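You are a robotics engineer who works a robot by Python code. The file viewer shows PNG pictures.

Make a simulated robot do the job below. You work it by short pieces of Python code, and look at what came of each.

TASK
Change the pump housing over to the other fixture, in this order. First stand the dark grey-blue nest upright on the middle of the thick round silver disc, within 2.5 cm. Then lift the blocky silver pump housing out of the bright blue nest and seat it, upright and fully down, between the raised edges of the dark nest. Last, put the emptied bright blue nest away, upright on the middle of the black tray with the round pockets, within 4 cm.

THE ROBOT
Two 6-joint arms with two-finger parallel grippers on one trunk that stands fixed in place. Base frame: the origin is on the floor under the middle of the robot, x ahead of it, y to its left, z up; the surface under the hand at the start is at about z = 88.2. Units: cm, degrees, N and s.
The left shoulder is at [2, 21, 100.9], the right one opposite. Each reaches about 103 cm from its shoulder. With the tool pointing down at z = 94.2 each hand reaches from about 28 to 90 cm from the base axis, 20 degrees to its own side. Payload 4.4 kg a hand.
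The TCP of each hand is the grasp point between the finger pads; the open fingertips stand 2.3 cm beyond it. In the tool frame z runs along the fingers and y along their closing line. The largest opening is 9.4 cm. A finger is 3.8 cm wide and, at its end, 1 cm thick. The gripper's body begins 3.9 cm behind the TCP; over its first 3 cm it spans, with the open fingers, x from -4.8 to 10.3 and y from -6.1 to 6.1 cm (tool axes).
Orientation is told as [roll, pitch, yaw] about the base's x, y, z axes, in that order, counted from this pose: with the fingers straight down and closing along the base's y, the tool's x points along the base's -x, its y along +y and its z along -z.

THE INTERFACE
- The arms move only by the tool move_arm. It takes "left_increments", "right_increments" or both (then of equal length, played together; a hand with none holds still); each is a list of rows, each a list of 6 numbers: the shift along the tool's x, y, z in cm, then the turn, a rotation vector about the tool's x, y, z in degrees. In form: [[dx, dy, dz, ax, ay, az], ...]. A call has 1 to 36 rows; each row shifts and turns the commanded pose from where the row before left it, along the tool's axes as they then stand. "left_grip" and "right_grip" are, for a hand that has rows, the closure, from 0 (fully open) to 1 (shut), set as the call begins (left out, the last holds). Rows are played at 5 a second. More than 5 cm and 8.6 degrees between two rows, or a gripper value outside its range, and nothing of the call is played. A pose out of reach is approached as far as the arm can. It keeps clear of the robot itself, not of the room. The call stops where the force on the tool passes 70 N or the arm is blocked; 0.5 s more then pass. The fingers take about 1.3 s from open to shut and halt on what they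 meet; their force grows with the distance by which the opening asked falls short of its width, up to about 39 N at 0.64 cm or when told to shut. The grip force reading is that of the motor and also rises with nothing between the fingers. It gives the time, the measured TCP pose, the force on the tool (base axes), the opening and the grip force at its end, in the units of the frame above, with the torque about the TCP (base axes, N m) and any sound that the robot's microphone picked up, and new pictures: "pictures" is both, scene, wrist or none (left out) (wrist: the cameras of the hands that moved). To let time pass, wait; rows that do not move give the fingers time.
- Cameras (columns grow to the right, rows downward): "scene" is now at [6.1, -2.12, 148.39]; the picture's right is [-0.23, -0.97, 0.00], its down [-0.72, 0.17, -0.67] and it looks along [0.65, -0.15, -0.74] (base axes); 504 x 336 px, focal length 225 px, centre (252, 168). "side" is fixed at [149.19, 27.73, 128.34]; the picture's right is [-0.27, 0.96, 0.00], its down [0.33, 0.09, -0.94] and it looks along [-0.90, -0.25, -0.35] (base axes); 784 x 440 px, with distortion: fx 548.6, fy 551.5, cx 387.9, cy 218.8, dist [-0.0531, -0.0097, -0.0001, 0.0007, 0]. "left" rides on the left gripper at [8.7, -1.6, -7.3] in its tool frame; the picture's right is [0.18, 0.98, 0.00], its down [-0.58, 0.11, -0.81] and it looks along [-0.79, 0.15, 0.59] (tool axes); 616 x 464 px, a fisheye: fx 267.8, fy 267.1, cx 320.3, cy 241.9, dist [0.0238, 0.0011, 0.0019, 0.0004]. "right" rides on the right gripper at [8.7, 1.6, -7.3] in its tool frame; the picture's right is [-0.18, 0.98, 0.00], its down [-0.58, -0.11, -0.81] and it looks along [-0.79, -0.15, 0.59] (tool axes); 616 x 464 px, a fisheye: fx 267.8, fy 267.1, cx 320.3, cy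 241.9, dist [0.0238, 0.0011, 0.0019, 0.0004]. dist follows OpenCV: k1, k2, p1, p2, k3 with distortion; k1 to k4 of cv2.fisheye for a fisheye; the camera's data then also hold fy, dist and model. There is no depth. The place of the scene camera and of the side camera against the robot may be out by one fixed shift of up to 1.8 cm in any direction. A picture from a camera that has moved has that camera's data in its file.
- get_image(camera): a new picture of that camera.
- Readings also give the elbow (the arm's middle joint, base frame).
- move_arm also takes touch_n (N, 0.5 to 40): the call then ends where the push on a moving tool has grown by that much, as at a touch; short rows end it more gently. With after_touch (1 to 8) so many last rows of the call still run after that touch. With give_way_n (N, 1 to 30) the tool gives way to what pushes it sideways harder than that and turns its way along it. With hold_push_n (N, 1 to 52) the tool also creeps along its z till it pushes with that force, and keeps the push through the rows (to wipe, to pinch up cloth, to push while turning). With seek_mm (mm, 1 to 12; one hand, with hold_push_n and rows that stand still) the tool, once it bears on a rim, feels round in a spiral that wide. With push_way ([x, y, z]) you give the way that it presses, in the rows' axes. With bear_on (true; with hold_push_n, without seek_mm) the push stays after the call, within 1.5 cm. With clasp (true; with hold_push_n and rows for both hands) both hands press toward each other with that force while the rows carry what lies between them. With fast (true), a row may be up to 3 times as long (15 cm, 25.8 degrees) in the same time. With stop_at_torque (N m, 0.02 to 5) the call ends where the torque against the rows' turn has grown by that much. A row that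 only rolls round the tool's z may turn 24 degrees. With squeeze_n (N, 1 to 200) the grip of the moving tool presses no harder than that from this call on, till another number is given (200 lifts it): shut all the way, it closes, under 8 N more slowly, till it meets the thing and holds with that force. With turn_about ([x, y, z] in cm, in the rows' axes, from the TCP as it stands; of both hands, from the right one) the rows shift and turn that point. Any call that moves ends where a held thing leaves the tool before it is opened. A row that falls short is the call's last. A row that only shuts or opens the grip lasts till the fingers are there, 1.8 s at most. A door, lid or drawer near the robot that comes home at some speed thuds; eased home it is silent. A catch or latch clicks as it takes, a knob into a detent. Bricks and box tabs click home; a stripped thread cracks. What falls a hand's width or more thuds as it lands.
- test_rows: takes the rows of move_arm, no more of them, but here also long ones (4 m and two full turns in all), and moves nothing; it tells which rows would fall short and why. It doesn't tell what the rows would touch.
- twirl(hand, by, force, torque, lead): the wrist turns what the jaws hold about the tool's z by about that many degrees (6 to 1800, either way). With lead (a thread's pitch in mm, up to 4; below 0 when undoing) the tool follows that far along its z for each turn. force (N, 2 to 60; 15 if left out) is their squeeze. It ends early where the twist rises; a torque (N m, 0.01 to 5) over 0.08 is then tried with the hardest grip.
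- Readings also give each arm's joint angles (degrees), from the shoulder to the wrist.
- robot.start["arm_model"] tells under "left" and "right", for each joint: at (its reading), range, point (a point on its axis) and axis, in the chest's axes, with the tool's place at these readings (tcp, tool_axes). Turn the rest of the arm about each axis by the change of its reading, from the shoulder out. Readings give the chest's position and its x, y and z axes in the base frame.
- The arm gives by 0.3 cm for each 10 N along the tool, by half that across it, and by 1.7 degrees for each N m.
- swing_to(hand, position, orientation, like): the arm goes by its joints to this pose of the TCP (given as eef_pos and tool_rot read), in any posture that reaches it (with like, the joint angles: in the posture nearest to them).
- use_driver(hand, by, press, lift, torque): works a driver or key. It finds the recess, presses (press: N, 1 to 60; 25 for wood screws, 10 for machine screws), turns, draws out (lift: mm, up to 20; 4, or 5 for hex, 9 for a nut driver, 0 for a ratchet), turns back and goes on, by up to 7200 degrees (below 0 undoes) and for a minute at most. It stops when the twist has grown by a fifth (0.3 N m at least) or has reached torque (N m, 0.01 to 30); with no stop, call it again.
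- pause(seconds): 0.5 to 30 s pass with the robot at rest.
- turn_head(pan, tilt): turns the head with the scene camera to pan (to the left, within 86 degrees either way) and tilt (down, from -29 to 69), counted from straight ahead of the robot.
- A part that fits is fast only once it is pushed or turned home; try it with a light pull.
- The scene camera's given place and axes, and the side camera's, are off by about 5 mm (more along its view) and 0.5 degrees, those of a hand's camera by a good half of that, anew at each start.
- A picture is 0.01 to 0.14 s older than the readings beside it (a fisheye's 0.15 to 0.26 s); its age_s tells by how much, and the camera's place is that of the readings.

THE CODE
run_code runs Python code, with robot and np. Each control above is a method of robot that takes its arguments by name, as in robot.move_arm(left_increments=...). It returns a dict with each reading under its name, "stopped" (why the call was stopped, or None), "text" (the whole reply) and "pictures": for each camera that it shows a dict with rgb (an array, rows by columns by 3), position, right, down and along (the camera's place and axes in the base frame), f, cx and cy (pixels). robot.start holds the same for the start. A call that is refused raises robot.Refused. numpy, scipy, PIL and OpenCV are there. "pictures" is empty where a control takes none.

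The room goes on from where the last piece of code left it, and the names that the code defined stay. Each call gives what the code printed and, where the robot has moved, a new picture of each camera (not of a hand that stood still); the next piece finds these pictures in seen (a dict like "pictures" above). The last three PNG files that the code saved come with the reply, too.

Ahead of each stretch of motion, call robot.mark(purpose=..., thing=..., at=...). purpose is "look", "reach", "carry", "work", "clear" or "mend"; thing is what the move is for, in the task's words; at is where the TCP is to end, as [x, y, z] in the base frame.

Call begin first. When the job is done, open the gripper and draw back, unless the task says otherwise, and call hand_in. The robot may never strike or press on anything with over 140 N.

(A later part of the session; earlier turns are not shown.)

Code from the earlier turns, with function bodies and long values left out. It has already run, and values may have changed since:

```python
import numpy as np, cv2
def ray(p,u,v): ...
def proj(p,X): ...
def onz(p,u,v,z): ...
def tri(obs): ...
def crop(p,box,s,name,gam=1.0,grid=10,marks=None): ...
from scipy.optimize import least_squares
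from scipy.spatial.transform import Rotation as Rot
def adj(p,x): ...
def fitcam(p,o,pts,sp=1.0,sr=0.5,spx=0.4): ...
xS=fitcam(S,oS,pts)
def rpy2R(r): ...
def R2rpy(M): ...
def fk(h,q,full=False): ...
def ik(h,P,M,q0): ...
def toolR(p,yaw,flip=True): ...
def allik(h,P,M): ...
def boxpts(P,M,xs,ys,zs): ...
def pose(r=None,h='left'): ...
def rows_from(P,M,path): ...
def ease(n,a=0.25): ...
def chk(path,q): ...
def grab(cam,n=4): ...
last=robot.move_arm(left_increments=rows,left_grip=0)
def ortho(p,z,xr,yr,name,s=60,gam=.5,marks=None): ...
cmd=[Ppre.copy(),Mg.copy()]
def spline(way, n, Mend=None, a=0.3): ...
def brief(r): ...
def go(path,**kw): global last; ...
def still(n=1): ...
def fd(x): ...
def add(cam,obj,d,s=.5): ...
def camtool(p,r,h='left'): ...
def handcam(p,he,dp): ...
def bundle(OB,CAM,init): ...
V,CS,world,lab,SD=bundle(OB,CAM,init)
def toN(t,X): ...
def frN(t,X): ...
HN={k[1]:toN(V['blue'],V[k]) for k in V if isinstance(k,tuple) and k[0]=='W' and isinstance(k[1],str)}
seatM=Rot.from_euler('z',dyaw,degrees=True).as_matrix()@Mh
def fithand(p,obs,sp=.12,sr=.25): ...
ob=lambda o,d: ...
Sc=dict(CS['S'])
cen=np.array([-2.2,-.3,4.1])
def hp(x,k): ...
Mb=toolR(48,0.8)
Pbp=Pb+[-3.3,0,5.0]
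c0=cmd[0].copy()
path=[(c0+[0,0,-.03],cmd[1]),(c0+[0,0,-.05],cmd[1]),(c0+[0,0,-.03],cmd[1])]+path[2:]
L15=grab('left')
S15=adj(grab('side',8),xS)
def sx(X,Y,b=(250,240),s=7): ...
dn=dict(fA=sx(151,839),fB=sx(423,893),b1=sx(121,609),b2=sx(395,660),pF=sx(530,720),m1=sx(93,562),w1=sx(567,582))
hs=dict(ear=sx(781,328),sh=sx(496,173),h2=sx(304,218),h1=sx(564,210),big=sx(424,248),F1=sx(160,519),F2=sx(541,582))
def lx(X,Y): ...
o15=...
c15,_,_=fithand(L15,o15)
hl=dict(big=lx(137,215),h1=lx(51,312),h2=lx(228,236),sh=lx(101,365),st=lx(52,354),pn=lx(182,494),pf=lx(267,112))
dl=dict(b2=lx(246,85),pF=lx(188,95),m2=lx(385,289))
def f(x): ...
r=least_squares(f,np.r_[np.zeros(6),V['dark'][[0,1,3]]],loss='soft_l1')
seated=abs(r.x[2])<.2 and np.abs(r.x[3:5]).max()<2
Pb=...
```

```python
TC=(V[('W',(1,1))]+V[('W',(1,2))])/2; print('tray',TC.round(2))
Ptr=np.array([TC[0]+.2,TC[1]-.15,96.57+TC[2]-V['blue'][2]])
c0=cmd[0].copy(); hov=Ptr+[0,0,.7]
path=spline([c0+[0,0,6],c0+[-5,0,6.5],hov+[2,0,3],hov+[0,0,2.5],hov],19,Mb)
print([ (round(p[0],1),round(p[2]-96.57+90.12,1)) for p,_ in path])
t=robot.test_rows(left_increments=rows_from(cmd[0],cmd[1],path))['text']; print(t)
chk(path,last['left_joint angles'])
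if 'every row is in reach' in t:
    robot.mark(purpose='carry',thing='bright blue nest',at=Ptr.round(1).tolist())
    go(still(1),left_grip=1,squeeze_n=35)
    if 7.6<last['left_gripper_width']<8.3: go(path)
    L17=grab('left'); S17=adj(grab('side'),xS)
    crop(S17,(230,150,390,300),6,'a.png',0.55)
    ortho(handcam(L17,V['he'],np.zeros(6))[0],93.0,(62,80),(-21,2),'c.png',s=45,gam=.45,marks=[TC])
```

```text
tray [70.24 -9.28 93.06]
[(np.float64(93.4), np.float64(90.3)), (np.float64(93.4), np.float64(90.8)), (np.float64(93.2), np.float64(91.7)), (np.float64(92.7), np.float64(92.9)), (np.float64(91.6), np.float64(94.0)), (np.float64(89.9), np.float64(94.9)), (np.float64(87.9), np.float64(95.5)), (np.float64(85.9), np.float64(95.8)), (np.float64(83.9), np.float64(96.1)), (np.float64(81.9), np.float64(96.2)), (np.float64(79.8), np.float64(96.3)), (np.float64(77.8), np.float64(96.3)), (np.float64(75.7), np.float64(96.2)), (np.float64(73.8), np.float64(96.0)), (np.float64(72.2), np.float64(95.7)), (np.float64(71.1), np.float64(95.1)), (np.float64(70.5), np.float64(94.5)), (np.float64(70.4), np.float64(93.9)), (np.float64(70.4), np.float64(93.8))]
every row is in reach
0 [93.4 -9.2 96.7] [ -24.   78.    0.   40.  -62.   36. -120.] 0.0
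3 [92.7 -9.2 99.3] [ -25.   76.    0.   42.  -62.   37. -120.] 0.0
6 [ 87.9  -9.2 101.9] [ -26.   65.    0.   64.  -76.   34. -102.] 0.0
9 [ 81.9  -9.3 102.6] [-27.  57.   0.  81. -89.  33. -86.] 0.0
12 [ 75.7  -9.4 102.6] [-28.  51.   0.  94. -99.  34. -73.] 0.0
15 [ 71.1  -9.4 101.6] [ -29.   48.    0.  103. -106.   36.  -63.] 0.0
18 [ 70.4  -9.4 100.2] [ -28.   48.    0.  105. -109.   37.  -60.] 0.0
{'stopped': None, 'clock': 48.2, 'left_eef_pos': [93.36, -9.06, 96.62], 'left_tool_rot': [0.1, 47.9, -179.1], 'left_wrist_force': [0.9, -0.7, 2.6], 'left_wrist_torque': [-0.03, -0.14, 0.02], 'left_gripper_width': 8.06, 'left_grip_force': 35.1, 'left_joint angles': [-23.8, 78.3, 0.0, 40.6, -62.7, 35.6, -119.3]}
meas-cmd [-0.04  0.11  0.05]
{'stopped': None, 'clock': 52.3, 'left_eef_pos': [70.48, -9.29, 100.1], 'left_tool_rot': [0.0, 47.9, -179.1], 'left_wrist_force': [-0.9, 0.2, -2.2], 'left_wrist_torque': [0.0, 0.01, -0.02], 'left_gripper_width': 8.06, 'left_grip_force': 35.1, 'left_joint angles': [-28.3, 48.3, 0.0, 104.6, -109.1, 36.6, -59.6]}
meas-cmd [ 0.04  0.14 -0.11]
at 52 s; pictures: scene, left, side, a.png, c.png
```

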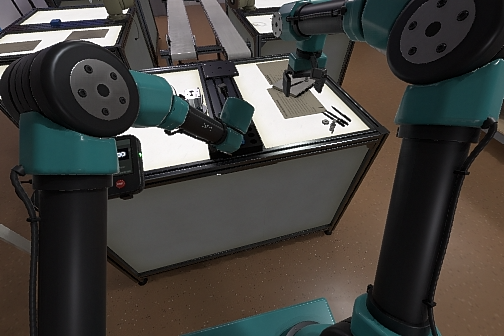

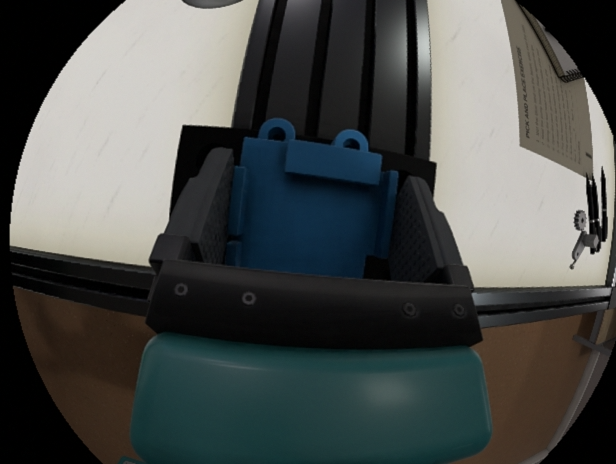

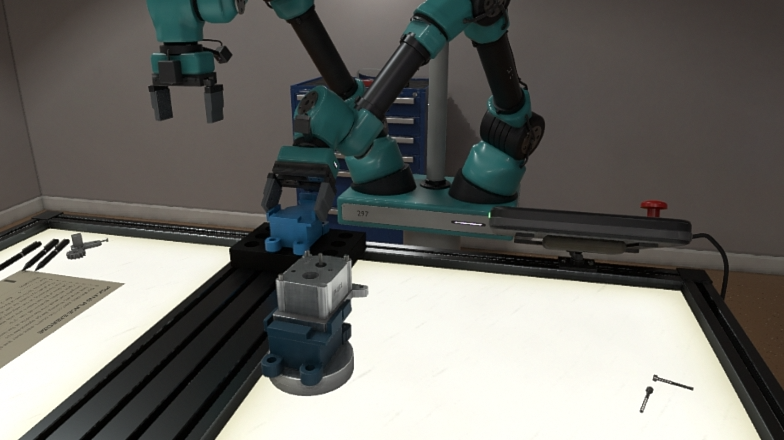

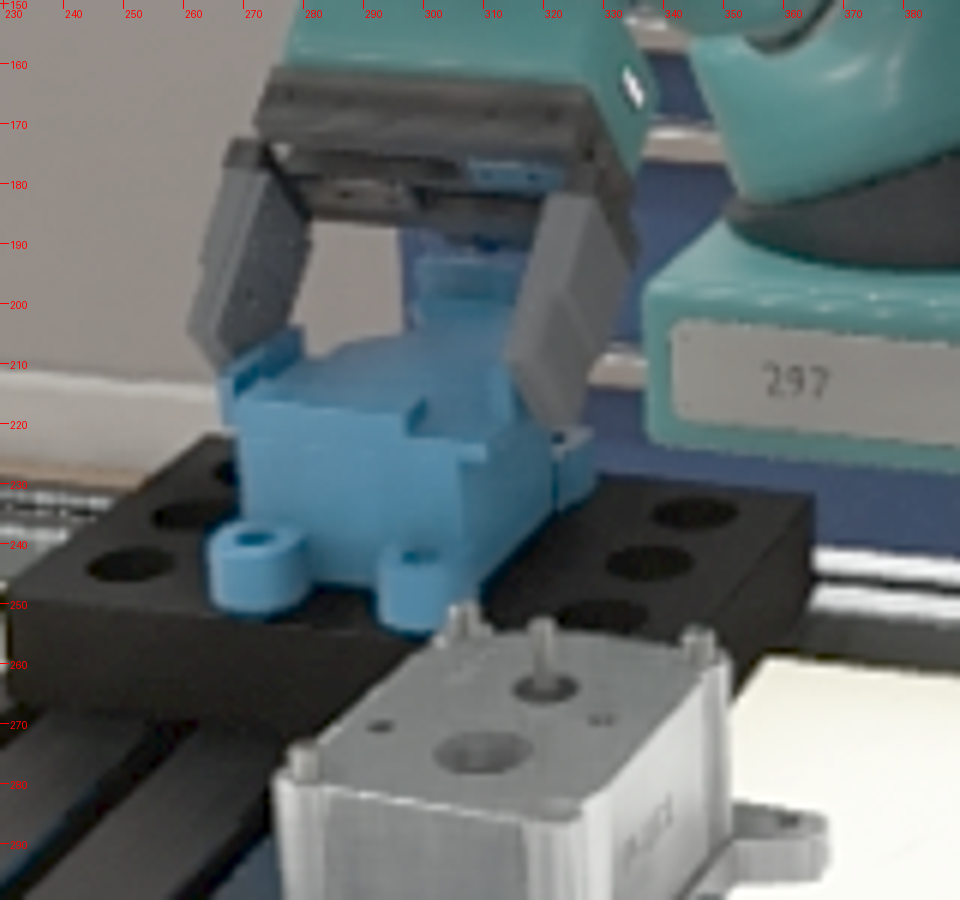

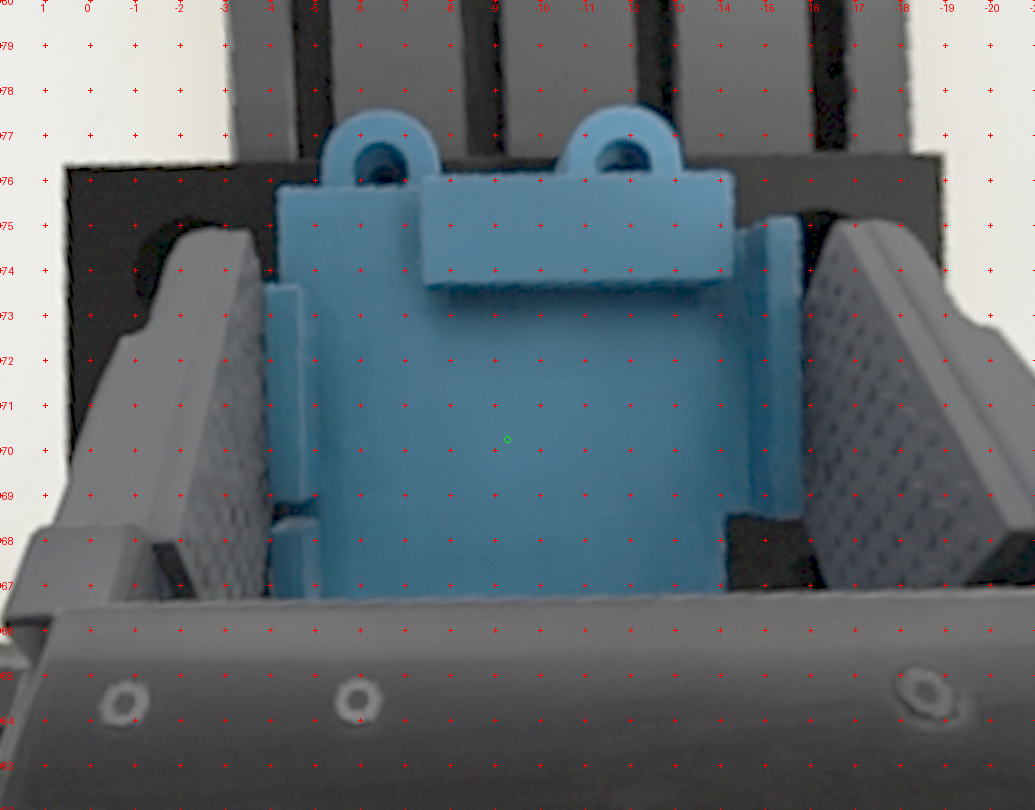

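```python
c0=cmd[0].copy()
path=[(c0+[-.2*min(1,(i+1)/2),0,-.15*(i+1)],cmd[1]) for i in range(9)]
go(path,touch_n=3)
S18=adj(grab('side'),xS)
crop(S18,(230,150,390,300),6,'a.png',0.55)
print('fk',fk('left',last['left_joint angles'])[0].round(2),'expected',Ptr.round(2))
```

```text
{'stopped': "stopped in row 4 (left hand): the force on the tool changed by as much as was asked; the commanded pose now lies on the row's line, as far along as the tool got", 'clock': 53.6, 'left_eef_pos': [70.19, -9.37, 99.81], 'left_tool_rot': [0.1, 47.9, -179.1], 'left_wrist_force': [0.2, -1.1, -0.8], 'left_wrist_torque': [-0.07, -0.06, 0.0], 'left_gripper_width': 8.06, 'left_grip_force': 35.1, 'left_joint angles': [-28.3, 48.4, 0.0, 105.0, -109.9, 36.7, -58.7]}
>> stopped in row 4 (left hand): the force on the tool changed by as much as was asked; the commanded pose now lies on the row's line, as far along as the tool got
meas-cmd [0. 0. 0.]
fk [70.19 -9.53 99.78] expected [70.44 -9.43 99.51]
at 54 s; pictures: scene, left, side, a.png
```

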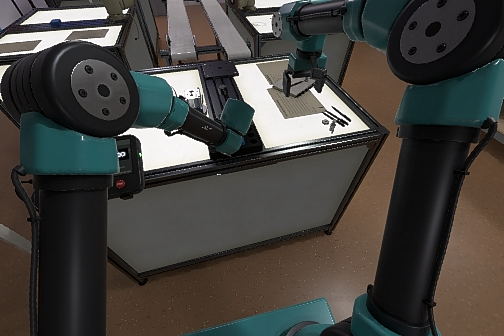

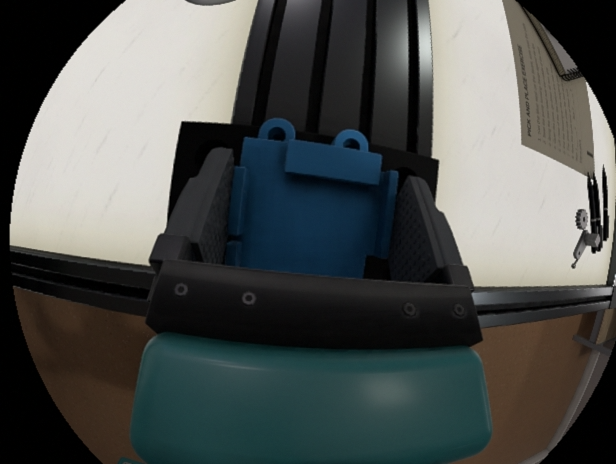

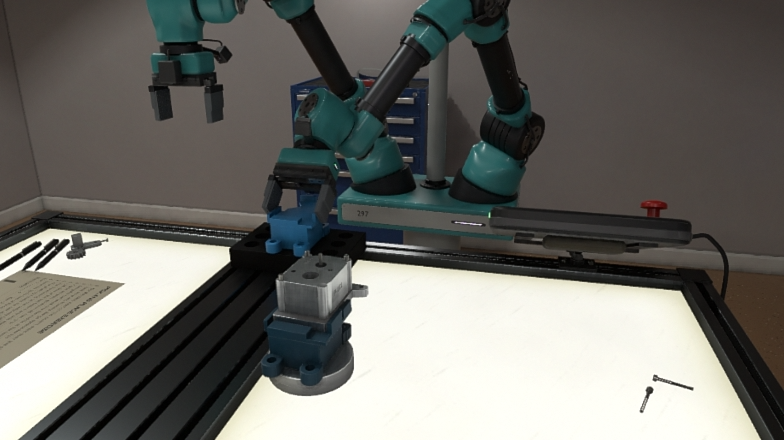

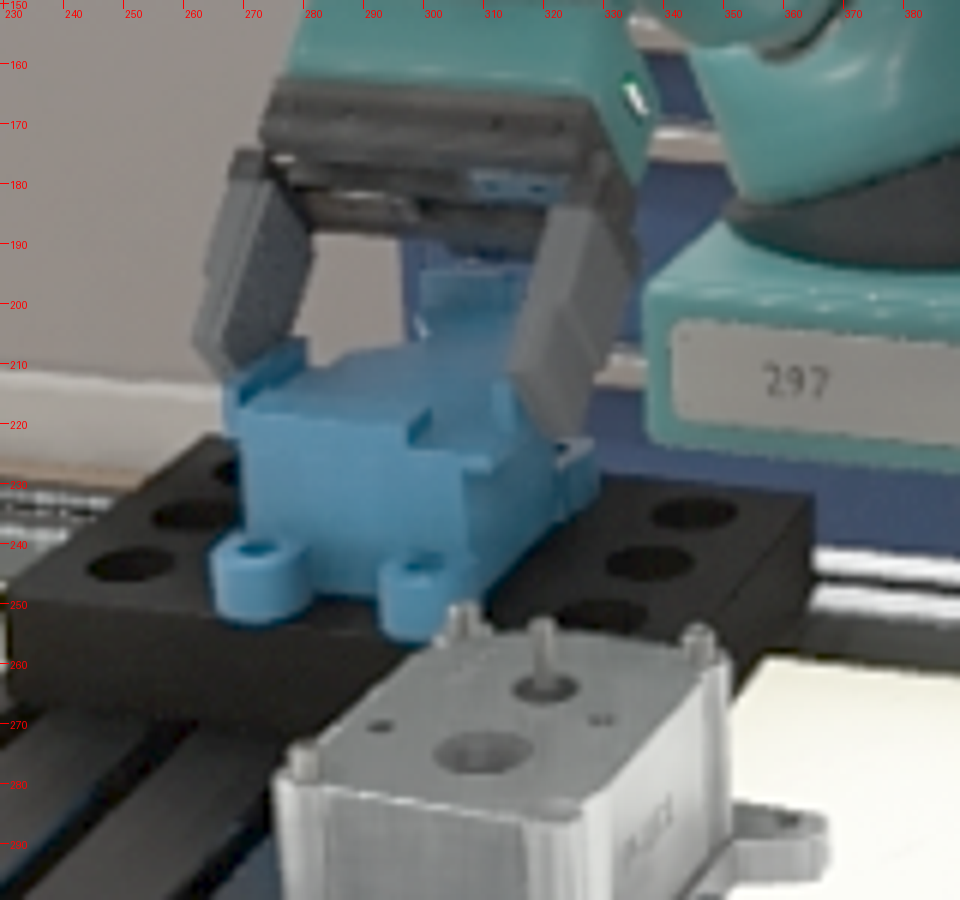

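```python
cmd[0]=np.array([70.22,-9.42,99.78]); cmd[1]=Mb
c0=cmd[0].copy(); Pe=np.array([64,-7.5,111.])
path=[(c0+[0,0,-.03],cmd[1]),(c0+[0,0,-.02],cmd[1])]+spline([c0+[-2.5,0,5],Pe],10,Mb)
t=robot.test_rows(left_increments=rows_from(cmd[0],cmd[1],path))['text']; print(t)
if 'every row is in reach' in t:
    robot.mark(purpose='clear',thing='bright blue nest',at=Pe.tolist())
    go(path,left_grip=0)
L19=grab('left'); S19=adj(grab('side',8),xS)
crop(S19,(220,180,390,405),5,'a.png',0.6)
c19=handcam(L19,V['he'],np.zeros(6))[0]
ortho(c19,93.06,(61,81),(-21,2),'c.png',s=45,gam=.45,marks=[TC])
```

```text
every row is in reach
{'stopped': None, 'clock': 56.5, 'left_eef_pos': [64.32, -7.69, 111.08], 'left_tool_rot': [0.1, 47.9, -179.1], 'left_wrist_force': [-0.2, -0.2, -0.7], 'left_wrist_torque': [0.01, 0.0, -0.01], 'left_gripper_width': 9.39, 'left_grip_force': 0.0, 'left_joint angles': [-34.6, 35.3, 0.0, 111.5, -95.2, 38.3, -70.3]}
meas-cmd [ 0.32 -0.19  0.08]
at 56 s; pictures: scene, left, side, a.png, c.png
```

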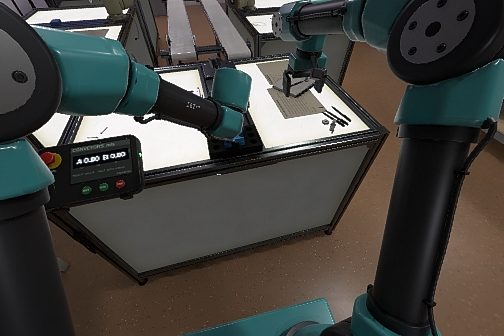

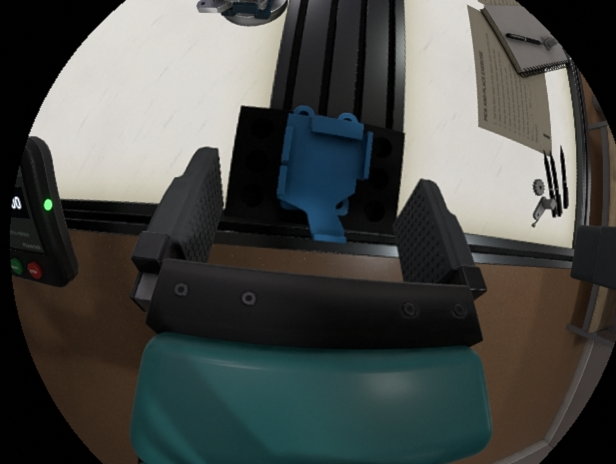

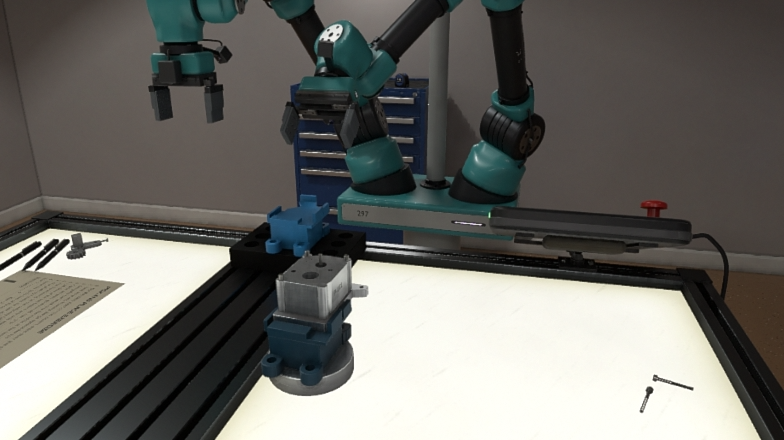

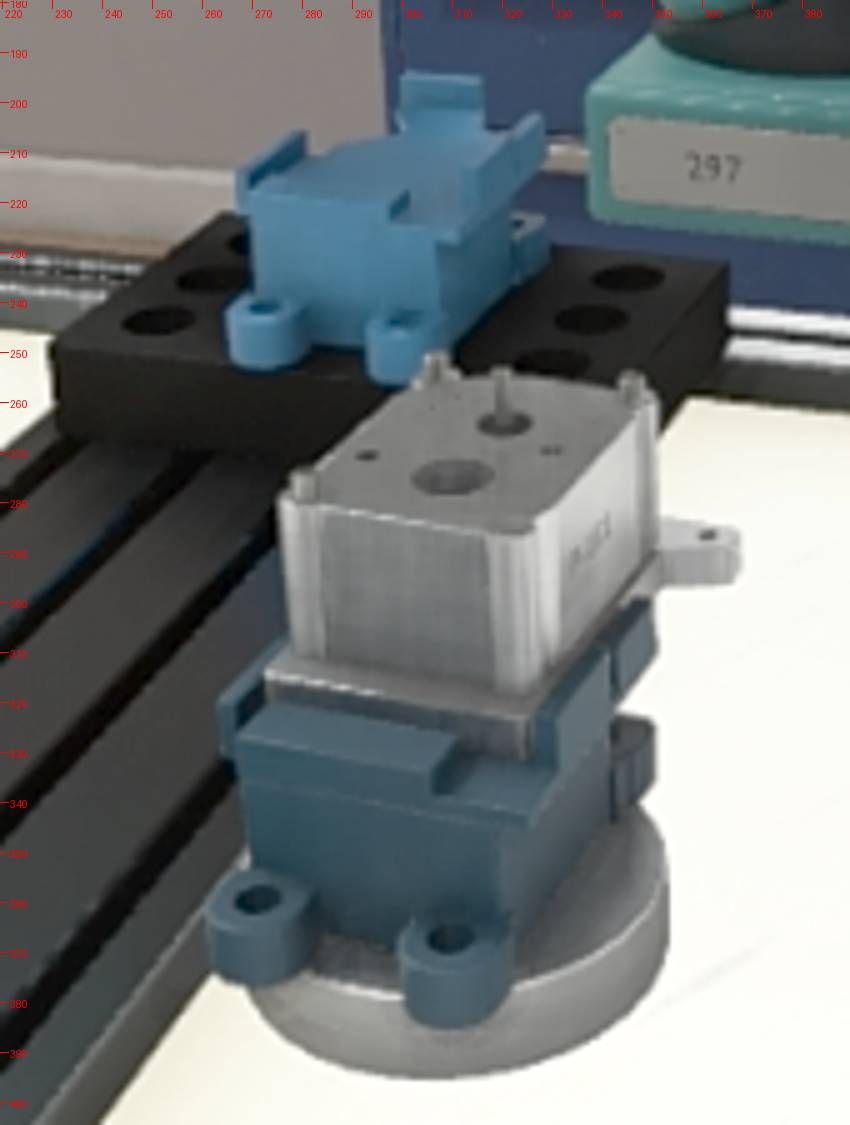

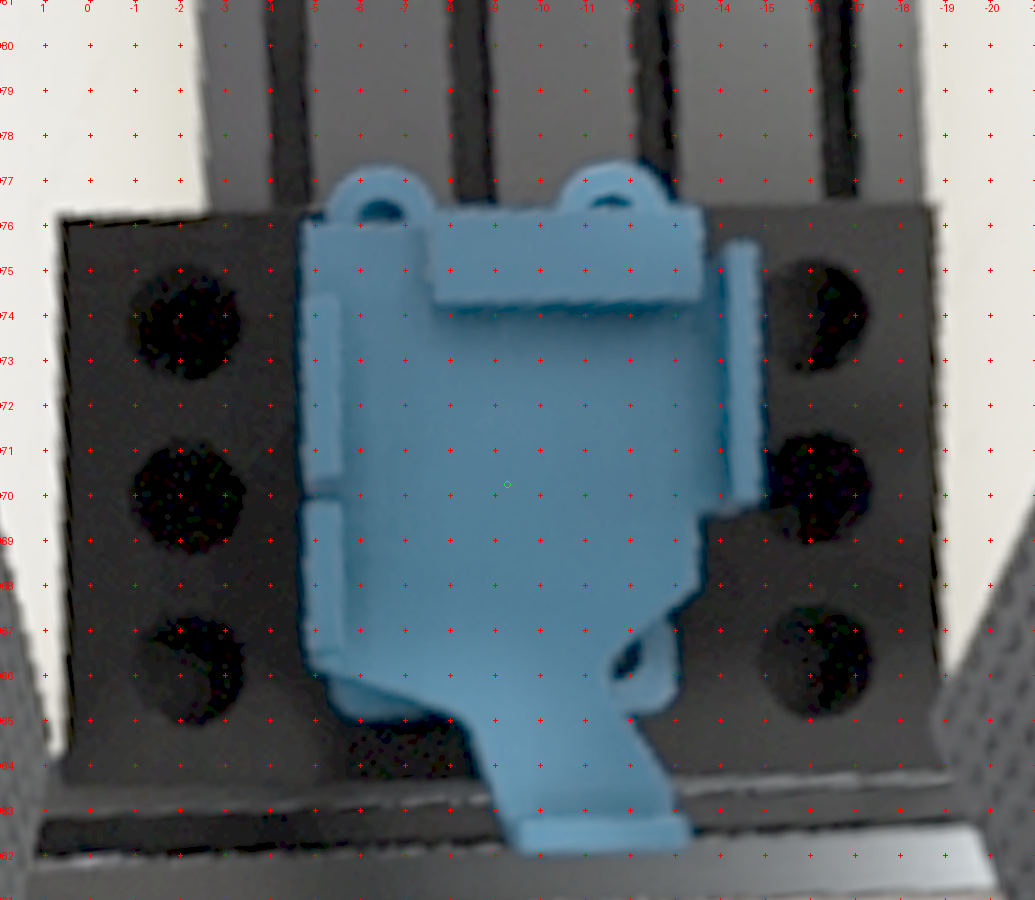

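Request:
hand_in()

```text
Handed in.
```

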